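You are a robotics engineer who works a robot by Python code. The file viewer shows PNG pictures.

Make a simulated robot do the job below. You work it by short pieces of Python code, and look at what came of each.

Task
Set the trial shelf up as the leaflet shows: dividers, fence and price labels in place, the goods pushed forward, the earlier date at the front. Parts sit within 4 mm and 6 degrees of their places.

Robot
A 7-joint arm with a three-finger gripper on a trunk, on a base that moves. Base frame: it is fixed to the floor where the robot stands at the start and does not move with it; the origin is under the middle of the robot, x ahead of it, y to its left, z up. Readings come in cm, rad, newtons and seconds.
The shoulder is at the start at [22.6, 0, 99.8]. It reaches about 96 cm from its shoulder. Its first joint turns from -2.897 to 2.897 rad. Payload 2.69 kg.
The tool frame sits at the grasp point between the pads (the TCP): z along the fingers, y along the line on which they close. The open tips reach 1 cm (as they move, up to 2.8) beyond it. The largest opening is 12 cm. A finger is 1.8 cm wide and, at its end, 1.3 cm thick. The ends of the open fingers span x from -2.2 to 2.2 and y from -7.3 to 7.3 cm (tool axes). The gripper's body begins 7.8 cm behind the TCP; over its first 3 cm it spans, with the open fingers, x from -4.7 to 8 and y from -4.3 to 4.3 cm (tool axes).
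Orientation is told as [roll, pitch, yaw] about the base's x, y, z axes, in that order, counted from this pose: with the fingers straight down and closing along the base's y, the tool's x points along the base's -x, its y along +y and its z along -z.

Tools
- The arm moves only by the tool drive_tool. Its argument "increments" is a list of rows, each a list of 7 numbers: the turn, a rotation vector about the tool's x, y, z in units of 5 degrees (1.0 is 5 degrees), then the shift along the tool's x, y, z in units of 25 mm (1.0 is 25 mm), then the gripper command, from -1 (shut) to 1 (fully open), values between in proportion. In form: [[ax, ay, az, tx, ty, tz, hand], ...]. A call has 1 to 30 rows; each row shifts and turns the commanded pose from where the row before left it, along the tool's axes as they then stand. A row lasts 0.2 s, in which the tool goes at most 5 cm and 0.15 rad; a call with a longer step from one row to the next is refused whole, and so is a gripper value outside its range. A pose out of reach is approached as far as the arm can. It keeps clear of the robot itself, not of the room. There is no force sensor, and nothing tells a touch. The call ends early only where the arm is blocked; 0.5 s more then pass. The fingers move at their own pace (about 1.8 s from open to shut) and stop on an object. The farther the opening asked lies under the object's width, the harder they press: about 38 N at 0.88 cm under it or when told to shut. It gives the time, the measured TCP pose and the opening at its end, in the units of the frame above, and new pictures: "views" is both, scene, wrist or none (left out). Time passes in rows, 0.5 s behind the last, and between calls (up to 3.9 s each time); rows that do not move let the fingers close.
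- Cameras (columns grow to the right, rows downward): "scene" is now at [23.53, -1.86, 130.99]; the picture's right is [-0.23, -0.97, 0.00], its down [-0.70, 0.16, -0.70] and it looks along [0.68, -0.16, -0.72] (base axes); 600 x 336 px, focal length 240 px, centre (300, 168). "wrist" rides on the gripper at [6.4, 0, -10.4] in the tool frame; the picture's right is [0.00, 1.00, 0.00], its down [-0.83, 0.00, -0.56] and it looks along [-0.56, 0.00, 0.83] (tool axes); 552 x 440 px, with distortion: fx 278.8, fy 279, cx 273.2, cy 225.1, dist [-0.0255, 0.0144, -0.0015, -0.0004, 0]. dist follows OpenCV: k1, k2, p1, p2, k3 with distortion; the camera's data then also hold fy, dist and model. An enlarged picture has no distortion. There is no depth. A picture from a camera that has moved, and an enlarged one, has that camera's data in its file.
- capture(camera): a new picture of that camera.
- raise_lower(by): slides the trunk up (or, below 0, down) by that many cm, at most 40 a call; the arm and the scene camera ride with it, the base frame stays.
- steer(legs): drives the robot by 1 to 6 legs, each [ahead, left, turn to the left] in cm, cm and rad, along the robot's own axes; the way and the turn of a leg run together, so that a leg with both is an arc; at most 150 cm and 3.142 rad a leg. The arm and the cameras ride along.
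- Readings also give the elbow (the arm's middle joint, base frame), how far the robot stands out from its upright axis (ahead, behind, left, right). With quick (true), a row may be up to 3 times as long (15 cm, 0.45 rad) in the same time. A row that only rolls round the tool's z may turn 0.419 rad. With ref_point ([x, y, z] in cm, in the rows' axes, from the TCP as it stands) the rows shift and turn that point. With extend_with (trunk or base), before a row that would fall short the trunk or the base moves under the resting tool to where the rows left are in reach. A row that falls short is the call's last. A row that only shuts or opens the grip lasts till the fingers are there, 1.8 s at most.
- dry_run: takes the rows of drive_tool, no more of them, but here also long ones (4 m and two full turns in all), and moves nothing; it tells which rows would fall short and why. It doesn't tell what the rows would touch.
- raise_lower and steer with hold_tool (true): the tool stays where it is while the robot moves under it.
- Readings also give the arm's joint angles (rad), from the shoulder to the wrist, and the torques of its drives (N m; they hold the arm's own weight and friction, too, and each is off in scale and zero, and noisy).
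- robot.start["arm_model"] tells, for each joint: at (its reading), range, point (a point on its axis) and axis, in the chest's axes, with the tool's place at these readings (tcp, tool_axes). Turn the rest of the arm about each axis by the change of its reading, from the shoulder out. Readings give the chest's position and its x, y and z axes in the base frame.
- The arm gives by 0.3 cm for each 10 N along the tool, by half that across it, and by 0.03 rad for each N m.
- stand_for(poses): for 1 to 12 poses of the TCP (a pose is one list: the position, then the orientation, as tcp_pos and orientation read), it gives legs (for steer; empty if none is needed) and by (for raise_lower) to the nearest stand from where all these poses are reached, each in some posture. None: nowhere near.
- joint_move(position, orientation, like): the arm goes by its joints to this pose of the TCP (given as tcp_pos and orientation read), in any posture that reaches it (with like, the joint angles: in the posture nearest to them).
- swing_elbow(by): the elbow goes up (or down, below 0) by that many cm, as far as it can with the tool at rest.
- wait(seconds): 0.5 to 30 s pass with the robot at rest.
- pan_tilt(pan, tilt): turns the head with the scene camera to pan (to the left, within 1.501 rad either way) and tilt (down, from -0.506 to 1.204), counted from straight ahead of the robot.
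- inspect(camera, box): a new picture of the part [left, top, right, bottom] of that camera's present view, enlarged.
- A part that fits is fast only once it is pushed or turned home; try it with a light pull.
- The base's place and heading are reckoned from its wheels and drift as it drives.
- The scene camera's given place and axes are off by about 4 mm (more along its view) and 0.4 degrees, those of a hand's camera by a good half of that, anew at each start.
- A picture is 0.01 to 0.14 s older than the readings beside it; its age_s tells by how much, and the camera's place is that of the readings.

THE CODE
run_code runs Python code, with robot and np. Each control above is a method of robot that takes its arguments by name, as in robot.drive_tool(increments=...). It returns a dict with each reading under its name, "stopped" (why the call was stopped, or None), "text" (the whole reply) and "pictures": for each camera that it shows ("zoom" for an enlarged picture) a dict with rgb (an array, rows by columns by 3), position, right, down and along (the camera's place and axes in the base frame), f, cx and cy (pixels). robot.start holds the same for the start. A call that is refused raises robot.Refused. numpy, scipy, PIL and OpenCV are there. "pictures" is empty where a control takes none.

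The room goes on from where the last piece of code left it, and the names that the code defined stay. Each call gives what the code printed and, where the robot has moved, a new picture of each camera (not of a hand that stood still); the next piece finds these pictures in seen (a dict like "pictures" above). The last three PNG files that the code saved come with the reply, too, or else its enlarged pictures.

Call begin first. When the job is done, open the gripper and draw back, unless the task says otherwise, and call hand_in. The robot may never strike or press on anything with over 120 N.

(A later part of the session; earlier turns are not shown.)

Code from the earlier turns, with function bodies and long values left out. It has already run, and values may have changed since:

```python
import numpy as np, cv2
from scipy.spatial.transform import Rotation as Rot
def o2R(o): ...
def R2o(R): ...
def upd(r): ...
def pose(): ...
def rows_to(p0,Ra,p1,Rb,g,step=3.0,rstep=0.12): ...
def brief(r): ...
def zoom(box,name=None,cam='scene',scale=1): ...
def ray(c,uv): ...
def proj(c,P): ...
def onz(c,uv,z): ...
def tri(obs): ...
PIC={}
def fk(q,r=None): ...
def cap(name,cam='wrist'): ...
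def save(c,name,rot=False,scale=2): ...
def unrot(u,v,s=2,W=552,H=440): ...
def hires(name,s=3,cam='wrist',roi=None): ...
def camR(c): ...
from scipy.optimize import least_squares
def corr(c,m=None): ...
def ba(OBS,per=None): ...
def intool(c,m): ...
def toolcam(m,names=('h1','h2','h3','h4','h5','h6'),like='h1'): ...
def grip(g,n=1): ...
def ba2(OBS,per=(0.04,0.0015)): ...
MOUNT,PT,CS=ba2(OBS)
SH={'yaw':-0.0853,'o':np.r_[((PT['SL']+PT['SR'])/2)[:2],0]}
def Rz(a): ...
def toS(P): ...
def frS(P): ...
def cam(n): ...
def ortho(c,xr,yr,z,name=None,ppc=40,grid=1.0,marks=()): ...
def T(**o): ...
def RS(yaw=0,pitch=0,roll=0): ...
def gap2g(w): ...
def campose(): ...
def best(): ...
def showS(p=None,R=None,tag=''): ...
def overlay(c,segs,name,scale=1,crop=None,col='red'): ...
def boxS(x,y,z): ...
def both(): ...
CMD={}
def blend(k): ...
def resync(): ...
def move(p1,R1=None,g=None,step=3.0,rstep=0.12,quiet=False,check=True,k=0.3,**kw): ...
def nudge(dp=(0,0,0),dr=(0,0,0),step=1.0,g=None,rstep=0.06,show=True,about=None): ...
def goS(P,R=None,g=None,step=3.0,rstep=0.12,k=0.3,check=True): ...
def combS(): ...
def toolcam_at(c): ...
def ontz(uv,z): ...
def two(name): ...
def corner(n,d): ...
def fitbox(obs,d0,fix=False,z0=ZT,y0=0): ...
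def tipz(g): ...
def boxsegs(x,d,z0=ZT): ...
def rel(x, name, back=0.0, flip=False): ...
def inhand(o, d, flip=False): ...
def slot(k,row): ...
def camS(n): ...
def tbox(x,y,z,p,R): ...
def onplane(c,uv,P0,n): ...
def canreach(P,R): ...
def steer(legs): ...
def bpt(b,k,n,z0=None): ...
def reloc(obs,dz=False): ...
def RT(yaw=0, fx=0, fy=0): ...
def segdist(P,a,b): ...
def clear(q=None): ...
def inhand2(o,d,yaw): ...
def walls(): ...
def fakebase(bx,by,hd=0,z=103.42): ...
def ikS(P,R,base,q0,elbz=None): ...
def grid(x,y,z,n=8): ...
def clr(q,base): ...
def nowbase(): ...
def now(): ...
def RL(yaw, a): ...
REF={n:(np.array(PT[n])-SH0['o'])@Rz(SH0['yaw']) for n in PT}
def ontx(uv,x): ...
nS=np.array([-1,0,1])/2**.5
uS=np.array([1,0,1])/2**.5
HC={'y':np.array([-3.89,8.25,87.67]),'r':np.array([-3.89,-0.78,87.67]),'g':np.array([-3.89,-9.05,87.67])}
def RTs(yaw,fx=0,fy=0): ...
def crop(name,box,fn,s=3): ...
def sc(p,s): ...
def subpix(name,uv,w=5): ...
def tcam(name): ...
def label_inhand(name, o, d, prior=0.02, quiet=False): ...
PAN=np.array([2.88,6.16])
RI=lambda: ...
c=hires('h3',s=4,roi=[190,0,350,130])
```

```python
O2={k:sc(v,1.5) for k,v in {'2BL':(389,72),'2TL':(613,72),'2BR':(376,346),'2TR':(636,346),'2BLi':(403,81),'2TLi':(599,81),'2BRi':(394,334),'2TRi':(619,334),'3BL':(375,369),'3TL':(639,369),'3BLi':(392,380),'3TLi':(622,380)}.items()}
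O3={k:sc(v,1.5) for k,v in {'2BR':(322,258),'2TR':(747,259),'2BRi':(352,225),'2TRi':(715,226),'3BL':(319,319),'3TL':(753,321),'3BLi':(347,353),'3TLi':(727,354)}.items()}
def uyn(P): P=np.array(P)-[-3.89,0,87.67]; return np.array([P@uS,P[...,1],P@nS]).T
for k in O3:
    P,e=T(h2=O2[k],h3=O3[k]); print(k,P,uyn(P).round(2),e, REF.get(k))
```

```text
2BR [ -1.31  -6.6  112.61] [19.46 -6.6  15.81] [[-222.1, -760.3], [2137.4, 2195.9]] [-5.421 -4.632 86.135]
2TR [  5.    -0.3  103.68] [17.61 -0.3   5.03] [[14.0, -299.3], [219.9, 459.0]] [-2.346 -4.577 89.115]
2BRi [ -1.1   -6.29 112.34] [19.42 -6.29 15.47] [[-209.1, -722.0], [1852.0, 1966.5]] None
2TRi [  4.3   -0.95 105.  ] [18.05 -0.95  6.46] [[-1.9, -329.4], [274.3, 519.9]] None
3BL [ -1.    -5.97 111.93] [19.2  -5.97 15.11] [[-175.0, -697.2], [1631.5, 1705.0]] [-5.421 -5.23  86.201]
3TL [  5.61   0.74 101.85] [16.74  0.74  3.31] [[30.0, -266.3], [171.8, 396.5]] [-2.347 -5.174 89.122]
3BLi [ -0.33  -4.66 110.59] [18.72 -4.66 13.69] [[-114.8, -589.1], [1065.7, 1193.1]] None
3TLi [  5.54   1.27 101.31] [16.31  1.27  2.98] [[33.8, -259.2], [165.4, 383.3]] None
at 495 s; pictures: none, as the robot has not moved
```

```python
print(list(CS))
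for i in '123': PIC['hold'+i]=PIC['h'+i]
for k in O3:
    P,e=T(hold2=O2[k],hold3=O3[k]); print(k,P,uyn(P).round(2),e, REF.get(k))
```

```text
['g-1.0', 'h1', 'h2', 'h3', 'h4', 'h5', 'h6']
2BR [-4.77 -4.58 86.17] [-1.68 -4.58 -0.44] [[0.7, 0.0], [-1.1, -0.0]] [-5.421 -4.632 86.135]
2TR [-1.74 -4.56 89.23] [ 2.62 -4.56 -0.42] [[1.7, -0.2], [-2.8, 0.1]] [-2.346 -4.577 89.115]
2BRi [-4.56 -4.27 86.37] [-1.39 -4.27 -0.45] [[0.8, 0.0], [-1.2, -0.0]] None
2TRi [-1.93 -4.26 89.02] [ 2.34 -4.26 -0.43] [[1.0, -0.1], [-1.6, 0.0]] None
3BL [-4.77 -5.13 86.17] [-1.68 -5.13 -0.44] [[0.6, 0.0], [-0.9, -0.0]] [-5.421 -5.23  86.201]
3TL [-1.74 -5.12 89.25] [ 2.64 -5.12 -0.4 ] [[1.5, -0.2], [-2.5, 0.0]] [-2.347 -5.174 89.122]
3BLi [-4.59 -5.43 86.4 ] [-1.39 -5.43 -0.4 ] [[0.7, 0.0], [-1.2, -0.0]] None
3TLi [-1.96 -5.42 89.06] [ 2.35 -5.42 -0.38] [[1.6, -0.2], [-2.6, 0.0]] None
at 495 s; pictures: none, as the robot has not moved
```

```python
HY={'1':8.22,'2':-0.77,'3':-9.04}
def hpt(k,al=np.pi/4,n=0.0,c0=(-3.89,87.67)):
    i=k.endswith('i');u=(1.865 if i else 2.155)*(1 if k[1]=='T' else -1);y=HY[k[0]]+(3.565 if i else 3.855)*(1 if k[2]=='L' else -1)
    return np.array([c0[0]+u*np.cos(al)-n*np.sin(al),y,c0[1]+u*np.sin(al)+n*np.cos(al)])
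O1={k:sc(v,0.85) for k,v in {'1BL':(682,98),'1TL':(769,98),'1BR':(679,208),'1TR':(776,208),'2BL':(677,231),'2TL':(778,231)}.items()}
OBS={'hold1':O1,'hold2':O2,'hold3':O3}
def fith(OBS,free=True):
    o0=SH['o'].copy();y0=SH['yaw']
    def res(x):
        r=[]
        for nm,o in OBS.items():
            c=cam(nm)
            for k,uv in o.items(): r+=list(proj(c,Rz(y0+x[3])@hpt(k,np.pi/4+x[4])+o0+x[:3])[0]-uv)
        return np.r_[r,x[4]/(0.05 if free else 0.001)]
    s=least_squares(res,np.zeros(5),loss='soft_l1',f_scale=2);print(s.x.round(4),s.fun.round(0));return s.x
x=fith(OBS);x=fith(OBS,False)
# pocket depth
for uv,ref in [((393,391),'3BLi'),((619,391),'3TLi')]:
    y=T(hold2=O2[ref],hold3=O3[ref])[0]
    P=onplane(cam('hold2'),sc(uv,1.5),y,[0,1,0]);print(ref,(uyn(P)-uyn(y)).round(2))
y=T(hold2=O2['2BR'],hold3=O3['2BR'])[0]
for uv in [(378,361),(378,363)]:
    P=onplane(cam('hold2'),sc(uv,1.5),y,[0,1,0]);print('outer wall',(uyn(P)-uyn(y)).round(2))
```

```text
[0.606 0.052 0.028 0.01  0.   ] [ 2. -1.  1. -1.  1.  1.  2.  1.  2. -0.  1. -0. -0. -2.  1. -2.  1.  0.  2.  0.  0. -2.  1. -2.  1.  0.  1.  0.  1.  1.  1.  0.  1.  1.  1.  1. -1.  0. -2.
 -1. -1.  1. -2.  0. -0.  1. -3. -1. -0.  0. -3. -1.  0.]
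[0.606 0.052 0.028 0.01  0.   ] [ 2. -1.  1. -1.  1.  1.  2.  1.  2. -0.  1. -0. -0. -2.  1. -2.  1.  0.  2.  0.  0. -2.  1. -2.  1.  0.  1.  0.  1.  1.  1.  0.  1.  1.  1.  1. -1.  0. -2.
 -1. -1.  1. -2.  0. -0.  1. -3. -1. -0.  0. -3. -1.  0.]
3BLi [-0.01  0.   -0.23]
3TLi [-0.07 -0.   -0.23]
outer wall [ 0.    0.   -0.31]
outer wall [ 0.    0.   -0.35]
at 495 s; pictures: none, as the robot has not moved
```

```python
SH['o']=SH['o']+x[:3];SH['yaw']+=x[3]
def HP(k,u=0,n=0,y=0): return np.array([-3.89,HY[k]+y,87.67])+uS*u+nS*n
r=goS(HP('3',0,8,-0.06),RI())
r=goS(HP('3',0,4.9,-0.06),RI(),step=1.0)
c=hires('ins1',s=4,roi=[190,70,350,330]); save(c,'a.png',scale=1.0)
def hsegs(ks='123'):
    out=[]
    for k in ks:
        for s in ('','i'): out.append([frS(hpt(k+n+s)) for n in ('BL','TL','TR','BR','BL')])
    return out
overlay(cam('ins1'),hsegs(),'b.png',scale=1.3)
```

```text
S [-9.52 -9.03 93.2 ] rpy(mrad) [-784.    2. 1568.] gap 3.61
   q [-0.36  1.88  1.56  2.11  2.07  1.57 -0.22] elbow [-24.  27. 114.] stop None
 S [-7.35 -9.07 91.17] rpy(mrad) [-784.    2. 1568.] gap 3.61
   q [-0.36  1.85  1.62  2.06  2.12  1.52 -0.2 ] elbow [-24.  27. 113.] stop None
at 497 s; pictures: scene, wrist, a.png, b.png
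```

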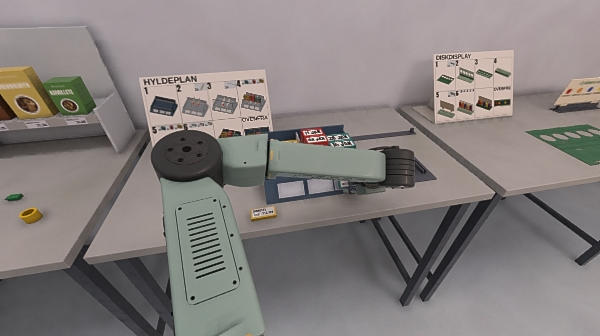

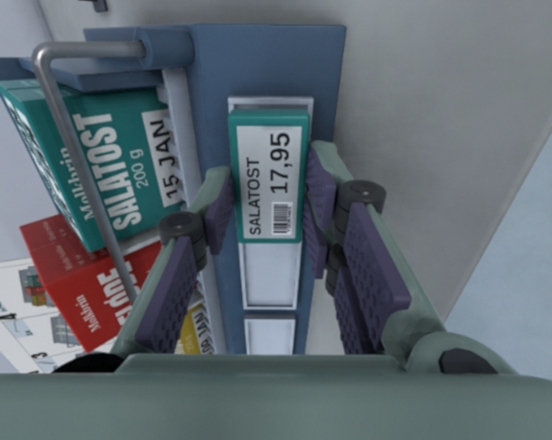

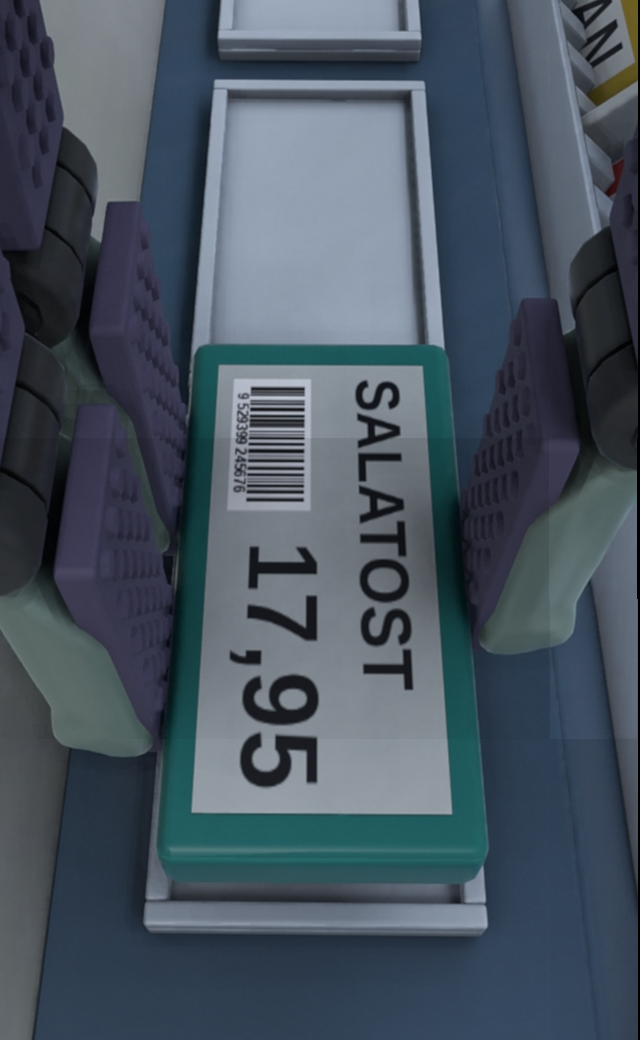

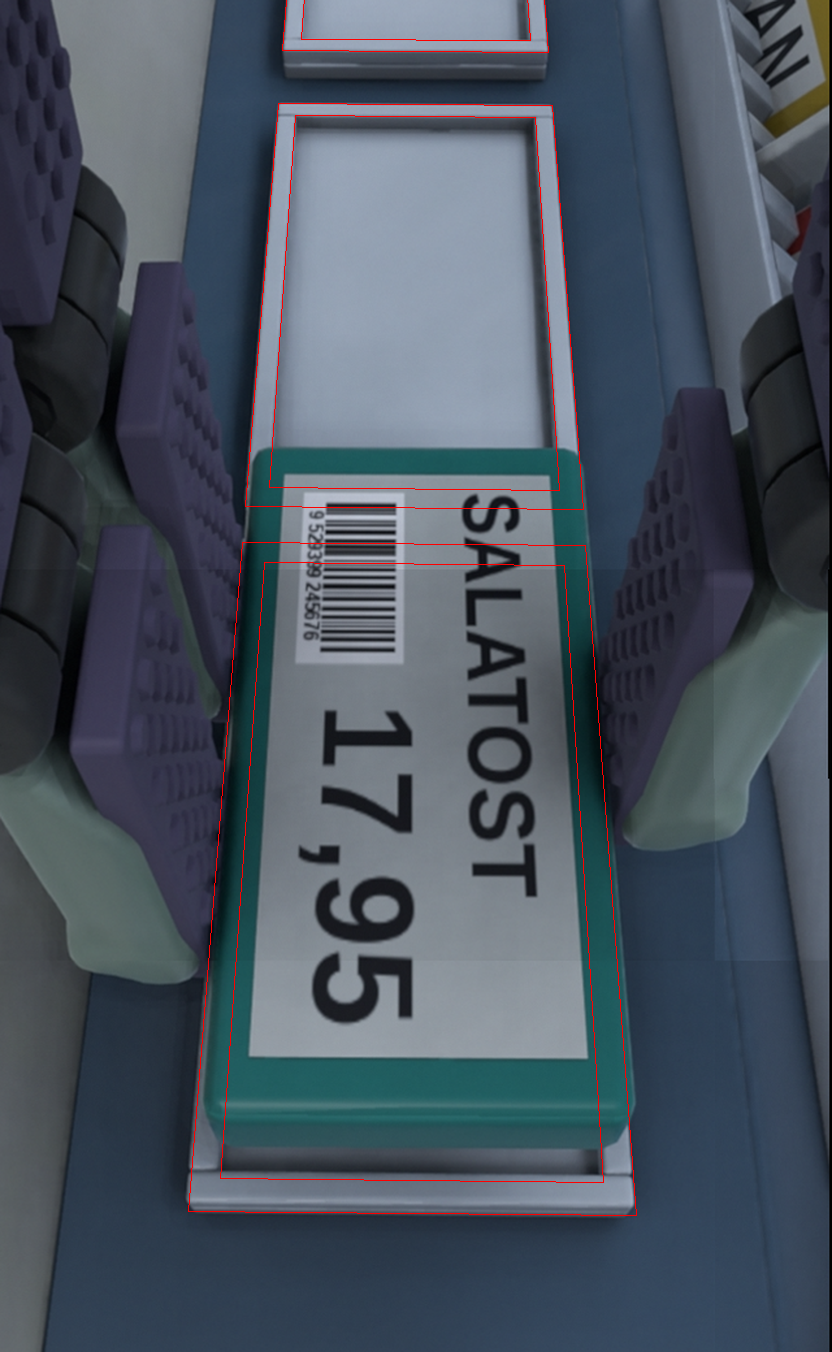

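```python
crop('ins1',(120,820,520,960),'a.png',3); crop('ins1',(190,10,450,120),'b.png',4)
```

```text
at 497 s; pictures: a.png, b.png
```

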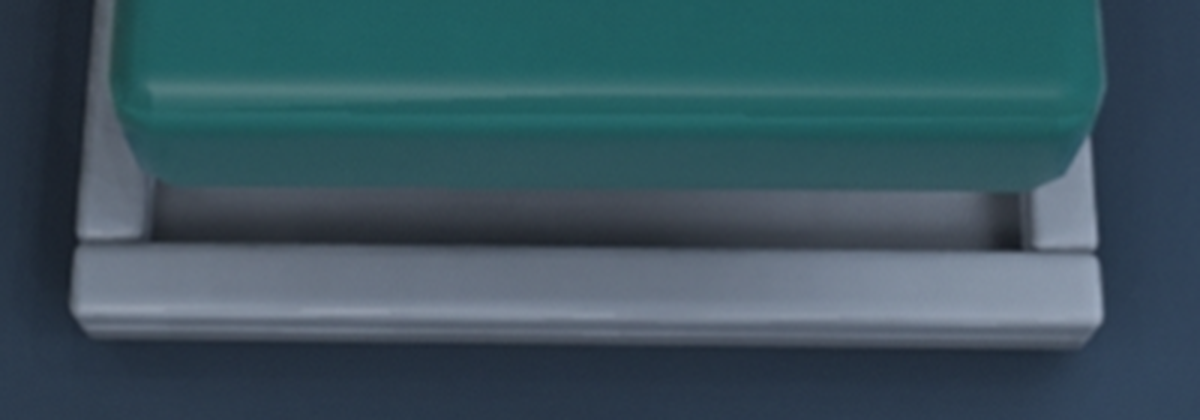

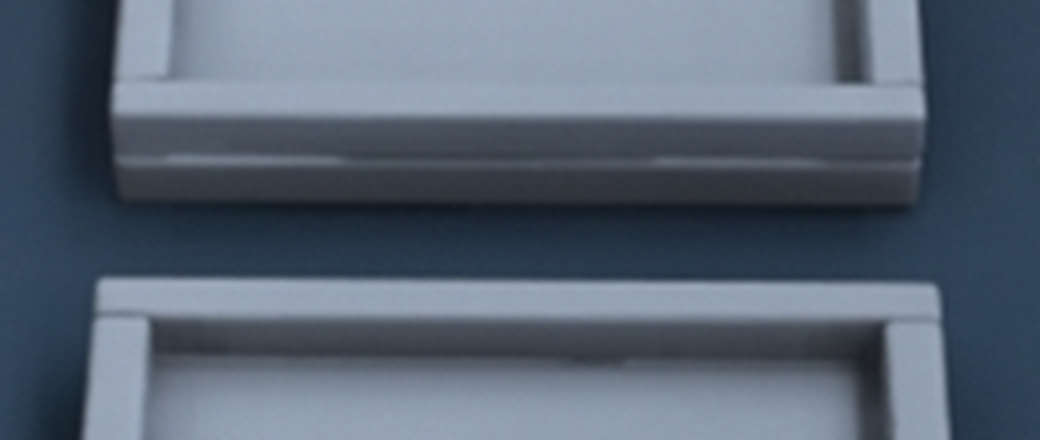

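```python
def cr(p,o,s): return sc(p,s)+o
OI={k:cr(v,(120,820),3) for k,v in {'3BR':(70,313),'3TR':(1103,323),'3BRi':(149,242),'3TRi':(1028,250)}.items()}
OI.update({k:cr(v,(190,10),4) for k,v in {'1BR':(110,114),'1TR':(927,119),'1BRi':(167,79),'1TRi':(873,84),'2BL':(98,278),'2TL':(939,284),'2BLi':(149,315),'2TLi':(887,320)}.items()})
def back(name,o):
    for k,uv in o.items():
        P=onplane(cam(name),uv,HP('2'),nS); print(k,uyn(P).round(2),'model',uyn(hpt(k)).round(2))
back('ins1',OI); back('hold3',O3); back('hold2',O2)
def labelS(name,IH):
    p,R=toolcam_at(cam(name));Q=Rz(SH['yaw'])
    Rl=Q.T@R@IH[1]; c=toS(p+R@IH[0])-Rl[:,2]*1.0
    M=np.array([uS,[0,1,0],nS]).T
    print('label bottom centre u,y,n',uyn(c).round(2),'rot about u,y,n mrad',(Rot.from_matrix(M.T@Rl).as_rotvec()*1000).round(0)); return uyn(c)
oi={k:subpix('ins1',v) for k,v in dict(FL=(219,364),BL=(423,366),BR=(452,814),FR=(191,812)).items()}
IH=label_inhand('ins1',oi,PAN); labelS('ins1',IH)
```

```text
3BR [ -2.18 -12.81  -0.  ] model [ -2.15 -12.9    0.  ]
3TR [  2.14 -12.81  -0.  ] model [  2.15 -12.9   -0.  ]
3BRi [ -1.87 -12.53  -0.  ] model [ -1.86 -12.6    0.  ]
3TRi [  1.84 -12.53  -0.  ] model [  1.86 -12.6   -0.  ]
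1BR [-2.16  4.39 -0.  ] model [-2.15  4.36  0.  ]
1TR [ 2.14  4.4  -0.  ] model [ 2.15  4.36 -0.  ]
1BRi [-1.87  4.68 -0.  ] model [-1.86  4.66  0.  ]
1TRi [ 1.87  4.68 -0.  ] model [ 1.86  4.66 -0.  ]
2BL [-2.15  3.09 -0.  ] model [-2.15  3.08  0.  ]
2TL [ 2.14  3.1  -0.  ] model [ 2.15  3.08 -0.  ]
2BLi [-1.88  2.81 -0.  ] model [-1.86  2.8   0.  ]
2TLi [ 1.86  2.82 -0.  ] model [ 1.86  2.8  -0.  ]
2BR [-2.14 -4.62 -0.  ] model [-2.15 -4.62  0.  ]
2TR [ 2.19 -4.64 -0.  ] model [ 2.15 -4.62 -0.  ]
2BRi [-1.85 -4.32 -0.  ] model [-1.86 -4.34  0.  ]
2TRi [ 1.89 -4.33 -0.  ] model [ 1.86 -4.34 -0.  ]
3BL [-2.15 -5.17 -0.  ] model [-2.15 -5.18  0.  ]
3TL [ 2.2 -5.2 -0. ] model [ 2.15 -5.18 -0.  ]
3BLi [-1.86 -5.47 -0.  ] model [-1.86 -5.48  0.  ]
3TLi [ 1.91 -5.49 -0.  ] model [ 1.86 -5.48 -0.  ]
2BL [-2.14  3.01 -0.  ] model [-2.15  3.08  0.  ]
2TL [ 2.11  3.   -0.  ] model [ 2.15  3.08 -0.  ]
2BR [-2.18 -4.62 -0.  ] model [-2.15 -4.62  0.  ]
2TR [ 2.11 -4.62 -0.  ] model [ 2.15 -4.62 -0.  ]
2BLi [-1.87  2.72 -0.  ] model [-1.86  2.8   0.  ]
2TLi [ 1.83  2.72 -0.  ] model [ 1.86  2.8  -0.  ]
2BRi [-1.89 -4.33 -0.  ] model [-1.86 -4.34  0.  ]
2TRi [ 1.84 -4.33 -0.  ] model [ 1.86 -4.34 -0.  ]
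3BL [-2.18 -5.17 -0.  ] model [-2.15 -5.18  0.  ]
3TL [ 2.12 -5.17 -0.  ] model [ 2.15 -5.18 -0.  ]
3BLi [-1.9  -5.42 -0.  ] model [-1.86 -5.48  0.  ]
3TLi [ 1.83 -5.43 -0.  ] model [ 1.86 -5.48 -0.  ]
face centre in tool [-0.08 -0.01  2.42] rot mrad [ 1.  3. -2.] rms 0.07
label bottom centre u,y,n [ 0.01 -8.98  1.47] rot about u,y,n mrad [-7. -1.  3.]
at 497 s; pictures: none, as the robot has not moved
```

```python
HY['3']=-9.0
def nd(u=0,y=0,n=0,**k): return nudge(uS*u+nS*n+[0,y,0],**k)
r=nd(u=-0.02,n=-1.25,step=0.3)
c=hires('ins2',s=4,roi=[190,70,350,330]); save(c,'a.png',scale=1.0)
crop('ins2',(120,820,520,960),'b.png',3)
labelS('ins2',IH)
```

```text
S [-6.43 -9.15 90.17] rpy(mrad) [-783.    2. 1567.] gap 3.61
     cmd [-6.48 -9.09 90.25] tq [-0.42, 25.15, -9.69, -2.08, 1.2, 0.24, 0.01]
label bottom centre u,y,n [-0.07 -9.12  0.13] rot about u,y,n mrad [-8.  1.  1.]
at 498 s; pictures: scene, wrist, a.png, b.png
```

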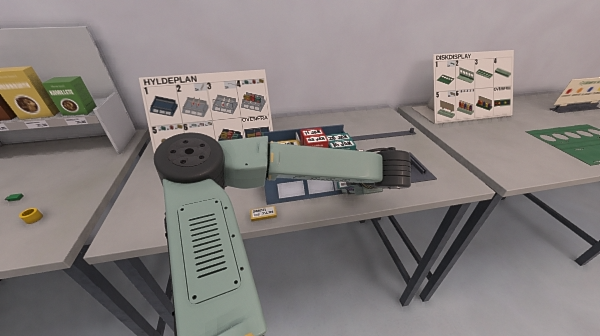

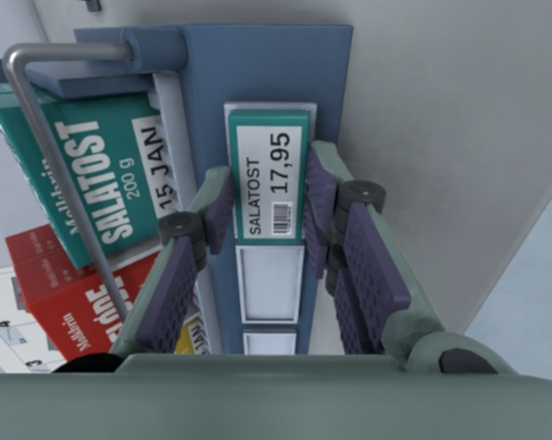

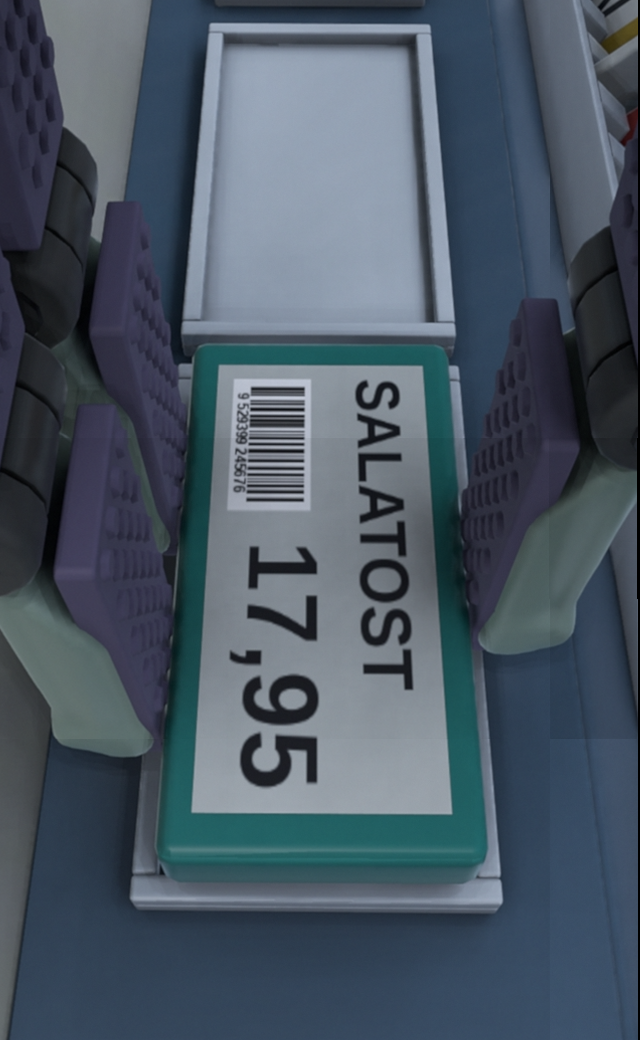

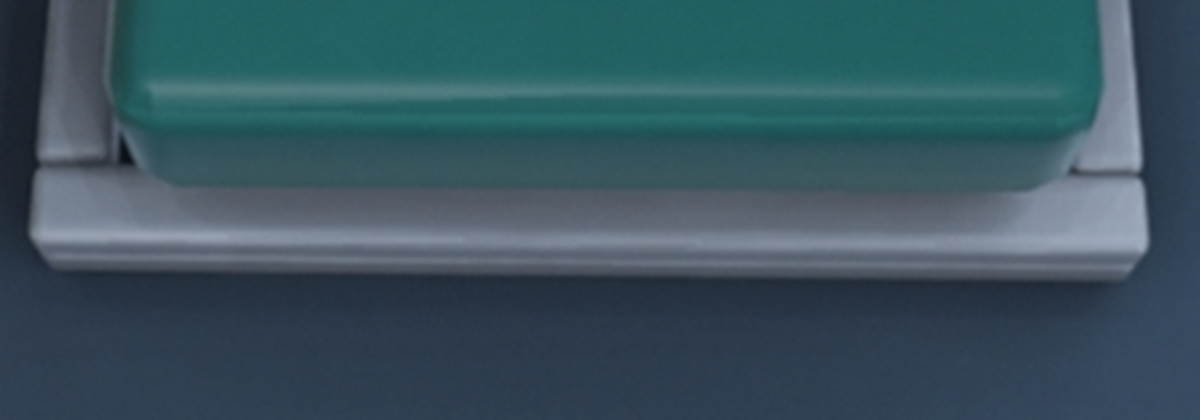

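```python
def hpt(k,al=np.pi/4,n=0.0,c0=(-3.89,87.67)):
    i=k.endswith('i');u=(1.86 if i else 2.155)*(1 if k[1]=='T' else -1);y=HY[k[0]]+(3.55 if i else 3.84)*(1 if k[2]=='L' else -1)
    return np.array([c0[0]+u*np.cos(al)-n*np.sin(al),y,c0[1]+u*np.sin(al)+n*np.cos(al)])
HY.update({'1':8.22,'2':-0.78,'3':-9.01})
def relh(name,o,IH,k):
    c=cam(name);p,R=toolcam_at(c);Q=Rz(SH['yaw']);c0=HP(k)
    def f(P,x): return Rot.from_rotvec(x[3:]).as_matrix()@(P-c0)+c0+x[:3]
    def res(x): return np.r_[np.concatenate([proj(c,frS(f(hpt(kk),x)))[0]-uv for kk,uv in o.items()]),x[:3]/0.1,x[3:]/0.004]
    s=least_squares(res,np.zeros(6));x=s.x
    Rl=Q.T@R@IH[1]; cl=toS(p+R@IH[0])-Rl[:,2]*1.0
    M=Rot.from_rotvec(x[3:]).as_matrix()@np.array([uS,[0,1,0],nS]).T
    d=M.T@(cl-c0-x[:3]);rv=Rot.from_matrix(M.T@Rl).as_rotvec()
    print('label vs pocket u,y,n',d.round(2),'rot mrad',(rv*1000).round(0),'rms',np.sqrt(np.mean(s.fun[:-6]**2)).round(1),'shift',x[:3].round(2));return d,rv
OI2={k:cr(v,(120,820),3) for k,v in {'3BR':(28,240),'3TR':(1150,251),'3BRi':(112,164),'3TRi':(1066,174)}.items()}
OI2.update({k:np.array(v,float) for k,v in {'2BL':(209,23),'2TL':(430,25),'2BLi':(222,32),'2TLi':(416,34),'2BR':(181,335),'2TR':(456,337),'2BRi':(201,320),'2TRi':(435,323),'3BL':(178,364),'3TL':(458,366)}.items()})
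relh('ins1',OI,IH,'3'); d,rv=relh('ins2',OI2,IH,'3')
```

```text
label vs pocket u,y,n [ 0.03 -0.01  1.46] rot mrad [-6. -0.  4.] rms 0.5 shift [-0.02  0.03 -0.  ]
label vs pocket u,y,n [ 0.04 -0.05  0.11] rot mrad [-4. -0.  4.] rms 0.5 shift [-0.09 -0.06 -0.06]
at 498 s; pictures: none, as the robot has not moved
```

```python
def lsegs(IH,d=(3.6,7.0,1.0)):
    P=lambda n:IH[1]@(corner(n,d)-[0,0,d[2]])+IH[0]
    return [[P(n+s) for n in ('FL','FR','BR','BL','FL')] for s in ('','b')]
c=tcam('ins2');c['rgb']=PIC['ins2']['rgb']
overlay(c,lsegs(IH),'a.png',scale=3,crop=(120,780,520,960))
overlay(c,lsegs(IH),'b.png',scale=3,crop=(150,300,490,440))
```

```text
at 498 s; pictures: a.png, b.png
```

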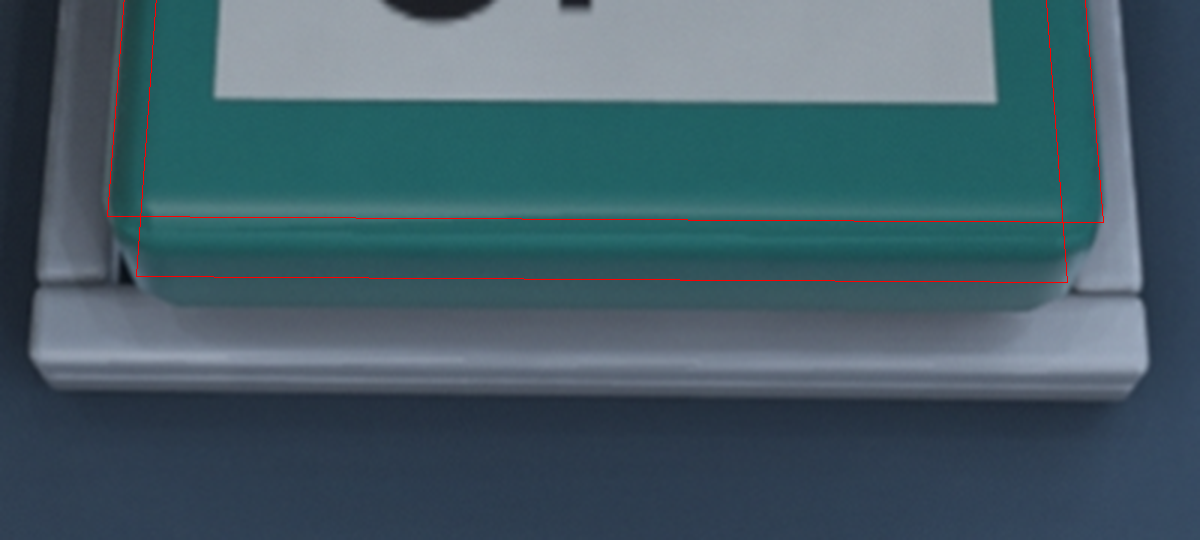

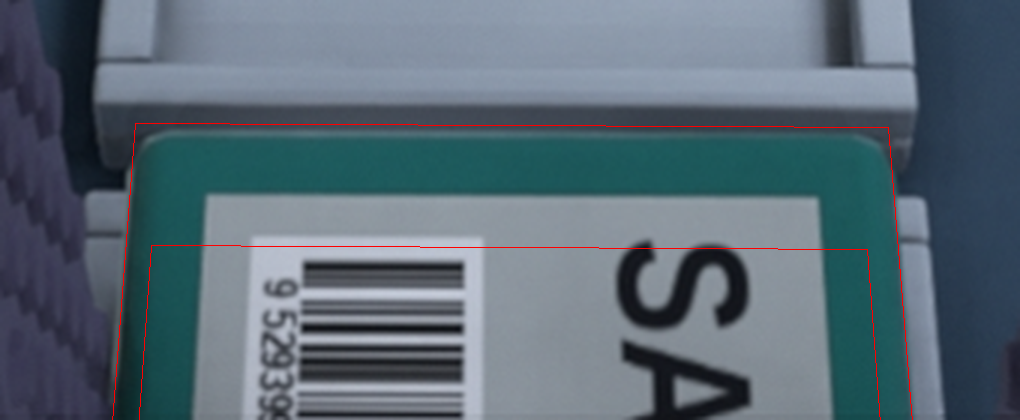

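```python
r=nd(u=-0.03,y=0.17,step=0.2)
c=hires('ins3',s=4,roi=[190,70,350,330])
crop('ins3',(120,780,520,960),'a.png',3);crop('ins3',(150,300,490,440),'b.png',3)
```

```text
S [-6.45 -8.94 90.22] rpy(mrad) [-783.    1. 1567.] gap 3.61
     cmd [-6.51 -8.92 90.23] tq [-0.44, 24.13, -9.56, -2.8, 1.12, 0.19, 0.06]
at 499 s; pictures: scene, wrist, a.png, b.png
```

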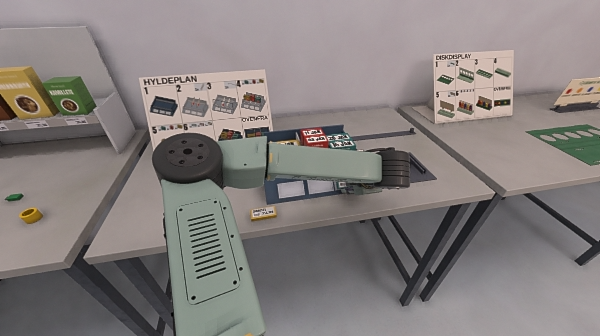

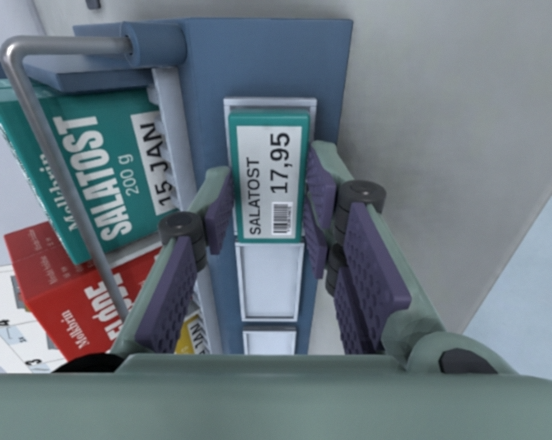

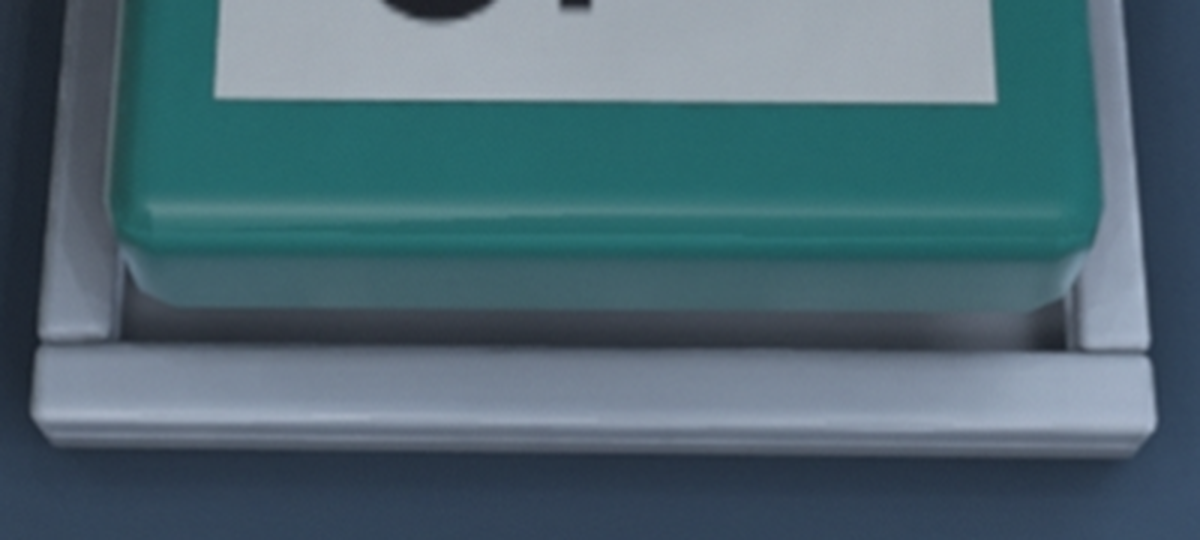

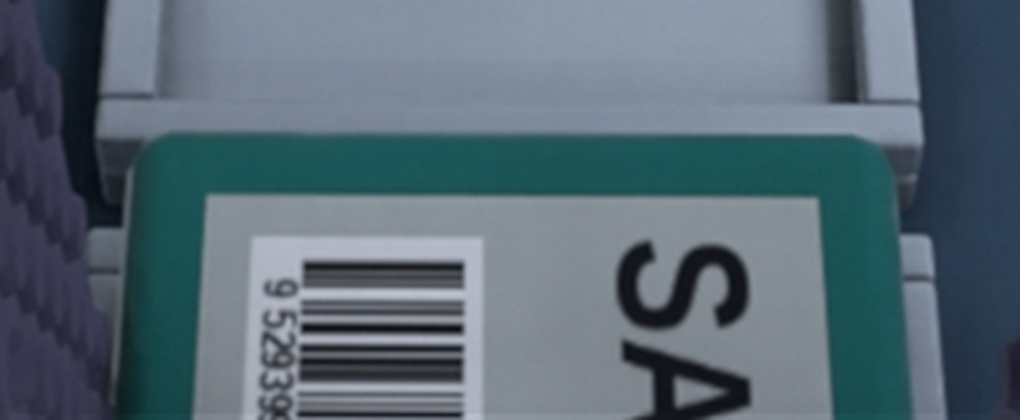

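```python
r=nd(y=-0.03,n=-0.2,step=0.15)
r=nd(n=-0.2,step=0.15)
c=hires('ins4',s=4,roi=[190,70,350,330])
crop('ins4',(120,780,520,960),'a.png',3);crop('ins4',(150,300,490,440),'b.png',3)
labelS('ins4',IH)
```

```text
S [-6.34 -8.95 90.07] rpy(mrad) [-783.    2. 1567.] gap 3.61
     cmd [-6.36 -8.95 90.09] tq [0.66, 23.74, -9.34, -2.58, 1.22, 0.16, -0.02]
 S [-6.25 -8.83 89.96] rpy(mrad) [-783.    2. 1568.] gap 3.61
     cmd [-6.22 -8.95 89.94] tq [0.46, 24.07, -9.44, -2.12, 1.24, 0.14, -0.1]
label bottom centre u,y,n [-0.1  -8.77 -0.11] rot about u,y,n mrad [-7.  0.  2.]
at 500 s; pictures: scene, wrist, a.png, b.png
```

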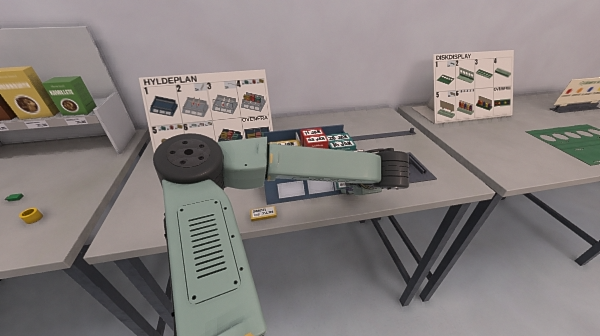

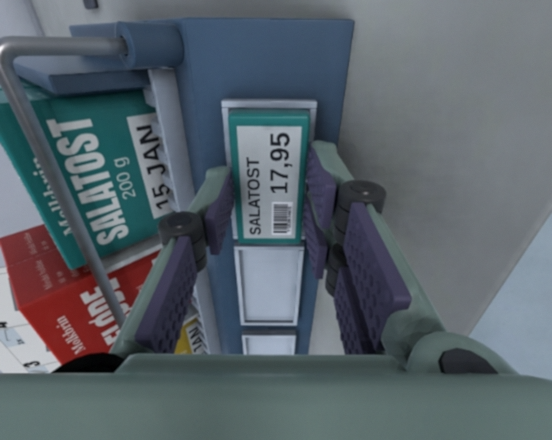

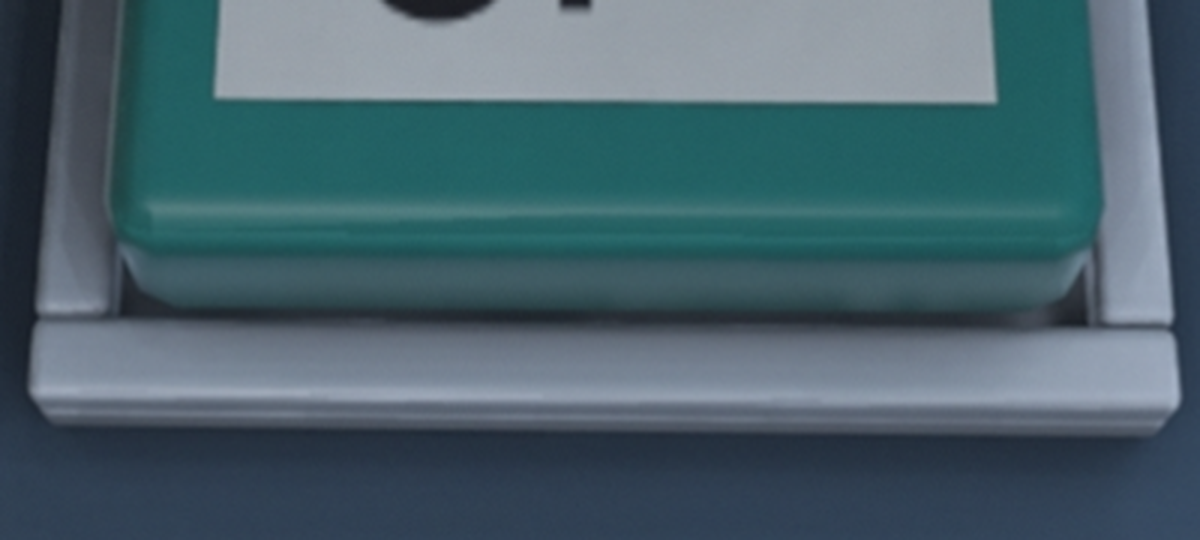

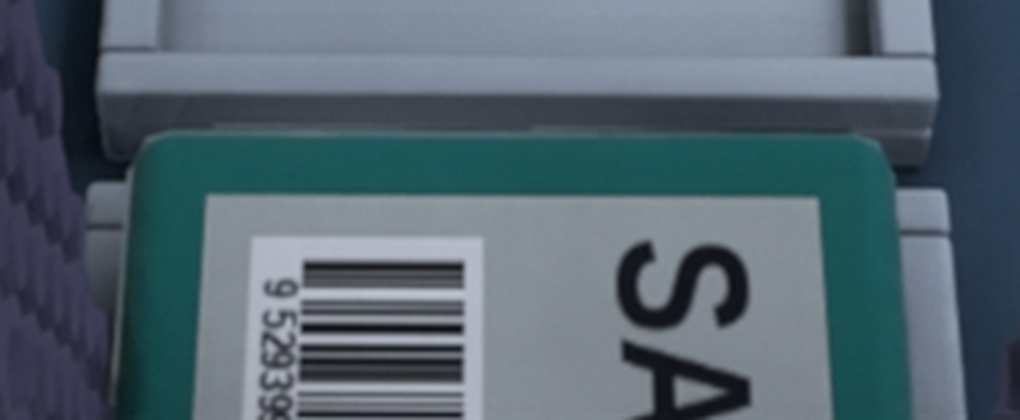

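```python
def force(r,r0):
    q=np.array(r['joint angles']);t,R,J=fk(q,r);Jv=np.zeros((3,7))
    for i in range(7):
        dq=q.copy();dq[i]+=1e-4;Jv[:,i]=(fk(dq,r)[0]-t)/1e-4/100
    dt=np.array(r['joint torques'])-np.array(r0['joint torques']);w=1/np.array([.5,.5,.4,.4,.1,.1,.1])
    F=np.linalg.lstsq(Jv.T*w[:,None],dt*w,rcond=None)[0]@Rz(SH['yaw'])
    print('     push u,y,n (N)',np.round([F@uS,F[1],F@nS],1),' tcp u,y,n',uyn(toS(best()[0])).round(2),'cmd',uyn(toS(CMD['p'])).round(2))
rf=r
for i in range(3):
    r=nd(n=-0.15,step=0.15); force(r,rf)
c=hires('ins5',s=4,roi=[190,70,350,330])
crop('ins5',(120,780,520,960),'a.png',3);crop('ins5',(150,300,490,440),'b.png',3)
```

```text
S [-6.1  -8.85 89.83] rpy(mrad) [-783.    2. 1566.] gap 3.61
     cmd [-6.12 -8.95 89.84] tq [-0.31, 24.14, -8.23, -2.4, 1.06, 0.31, -0.12]
     push u,y,n (N) [-0.5  0.9 -1.9]  tcp u,y,n [-0.04 -8.85  3.09] cmd [-0.04 -8.95  3.11]
 S [-6.12 -8.86 89.85] rpy(mrad) [-784.    2. 1567.] gap 3.61
     cmd [-6.01 -8.95 89.73] tq [-0.19, 22.5, -7.47, -3.85, 1.46, -0.13, -0.05]
     push u,y,n (N) [ 0.6 -1.4 -8.2]  tcp u,y,n [-0.03 -8.86  3.12] cmd [-0.04 -8.95  2.96]
 S [-6.12 -8.86 89.85] rpy(mrad) [-784.    2. 1567.] gap 3.61
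     cmd [-5.9  -8.95 89.63] tq [0.06, 21.81, -7.26, -4.31, 1.6, -0.4, 0.06]
     push u,y,n (N) [  1.   -2.8 -10.5]  tcp u,y,n [-0.03 -8.86  3.12] cmd [-0.04 -8.95  2.81]
at 502 s; pictures: scene, wrist, a.png, b.png
```

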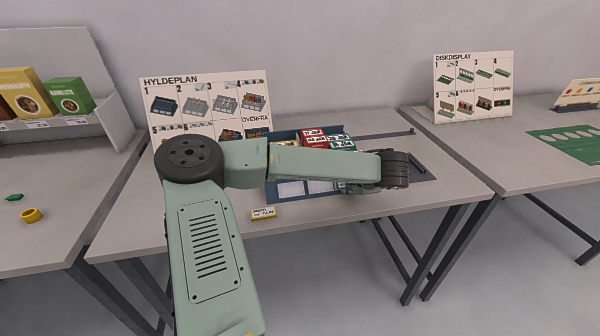

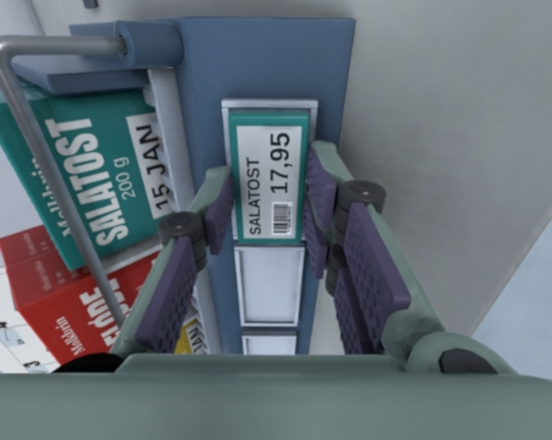

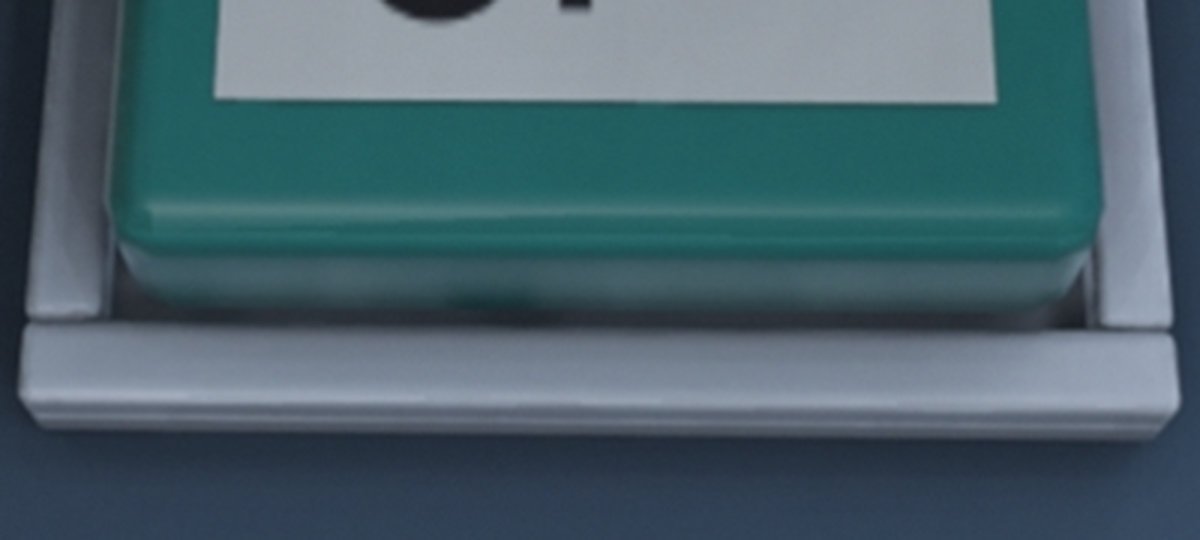

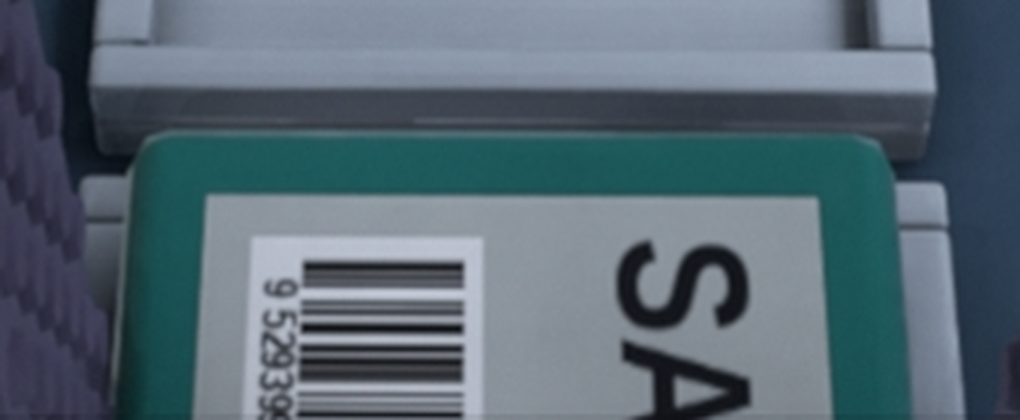

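```python
r=nd(n=0.3,step=0.15); force(r,rf)
for i in range(2):
    r=nd(n=0.1,step=0.1); force(r,rf)
c=hires('ins6',s=4,roi=[190,70,350,330])
crop('ins6',(120,780,520,960),'a.png',3);crop('ins6',(150,300,490,440),'b.png',3)
```

```text
S [-6.12 -8.86 89.85] rpy(mrad) [-784.    2. 1567.] gap 3.61
     cmd [-6.12 -8.95 89.84] tq [-0.66, 23.93, -9.07, -2.27, 1.1, -0.02, -0.16]
     push u,y,n (N) [-0.4 -0.3 -1.8]  tcp u,y,n [-0.03 -8.86  3.12] cmd [-0.04 -8.95  3.11]
 S [-6.12 -8.86 89.85] rpy(mrad) [-784.    2. 1567.] gap 3.61
     cmd [-6.19 -8.95 89.91] tq [0.45, 23.91, -8.96, -2.86, 1.18, 0.16, 0.04]
     push u,y,n (N) [-0.1  0.  -1.7]  tcp u,y,n [-0.03 -8.86  3.12] cmd [-0.04 -8.95  3.21]
 S [-6.12 -8.86 89.85] rpy(mrad) [-784.    2. 1567.] gap 3.61
     cmd [-6.26 -8.95 89.98] tq [-0.24, 25.66, -9.73, -1.56, 1.2, 0.41, -0.09]
     push u,y,n (N) [0.2 1.4 2.9]  tcp u,y,n [-0.03 -8.86  3.12] cmd [-0.04 -8.95  3.31]
at 503 s; pictures: scene, wrist, a.png, b.png
```

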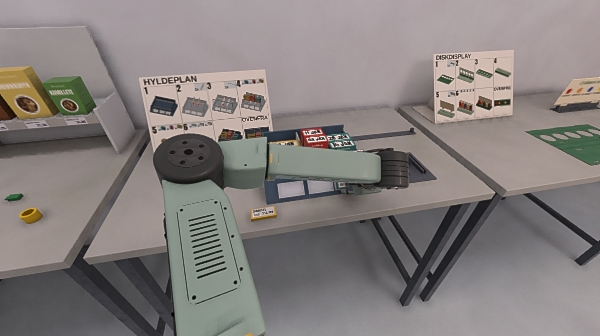

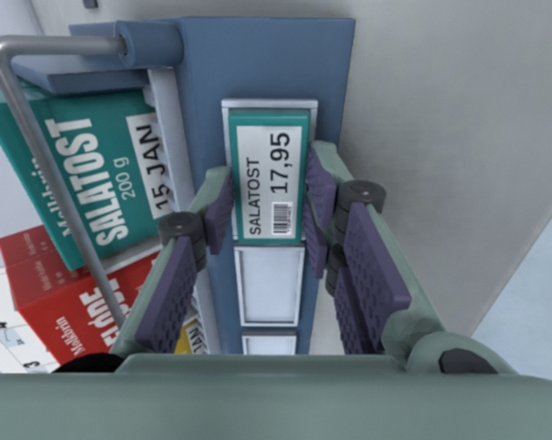

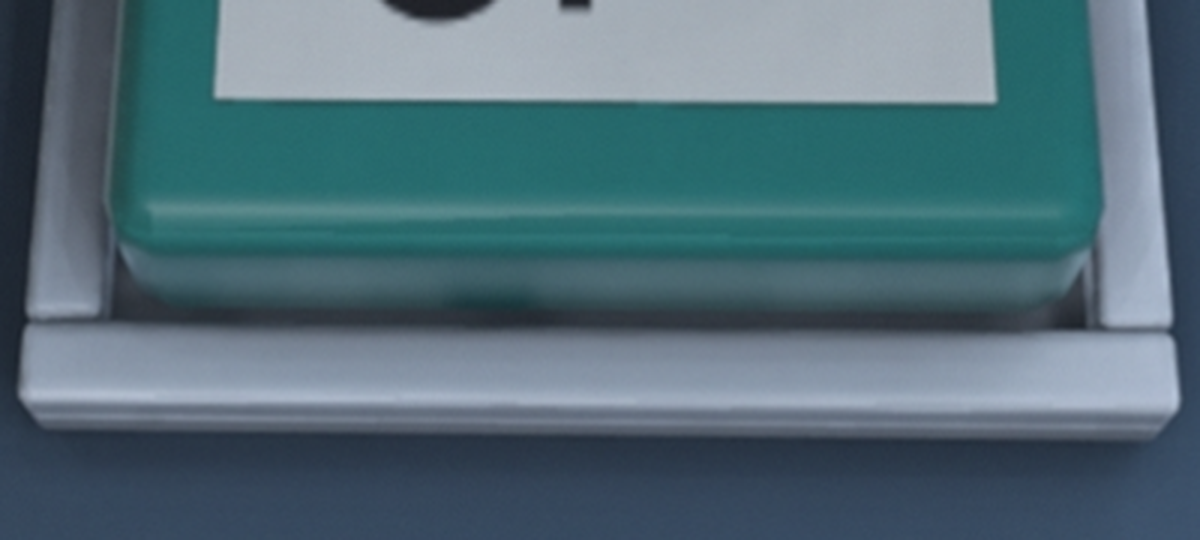

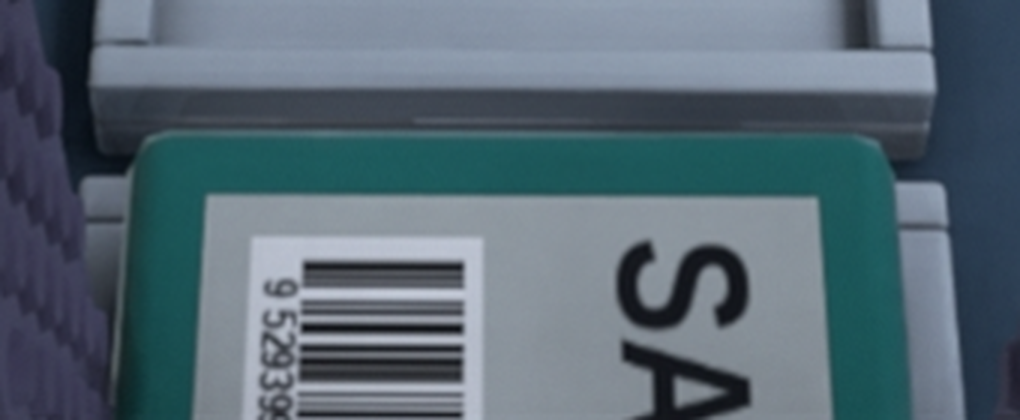

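```python
r=nd(n=-0.22,step=0.15); force(r,rf)
grip(gap2g(4.5))
r=nd(n=1.5,step=0.5)
r=nd(n=4,step=1.5)
c=hires('ins7',s=3,roi=[150,40,400,330]); save(c,'a.png',scale=1.2)
```

```text
S [-6.12 -8.86 89.85] rpy(mrad) [-785.    3. 1566.] gap 3.61
     cmd [-6.1  -8.95 89.82] tq [0.01, 24.53, -9.83, -2.08, 1.43, 0.13, -0.13]
     push u,y,n (N) [ 0.8 -0.1  0.5]  tcp u,y,n [-0.03 -8.86  3.12] cmd [-0.04 -8.95  3.09]
t 504.3 tcp [55.13, -29.48, 89.9] o [-0.786, 0.003, 1.497] gap 4.5 stop None elbow [40.46, 7.34, 112.78] q [-0.358, 1.833, 1.648, 2.039, 2.154, 1.496, -0.187]
 S [-7.26 -8.91 90.85] rpy(mrad) [-784.    2. 1567.] gap 4.5
     cmd [-7.16 -8.95 90.88] tq [0.82, 23.53, -9.0, -2.32, 1.17, 0.19, 0.04]
 S [-9.93 -8.86 93.73] rpy(mrad) [-786.    1. 1567.] gap 4.5
     cmd [-9.99 -8.95 93.71] tq [0.62, 21.92, -8.96, -2.83, 1.11, 0.2, 0.0]
at 506 s; pictures: scene, wrist, a.png
```

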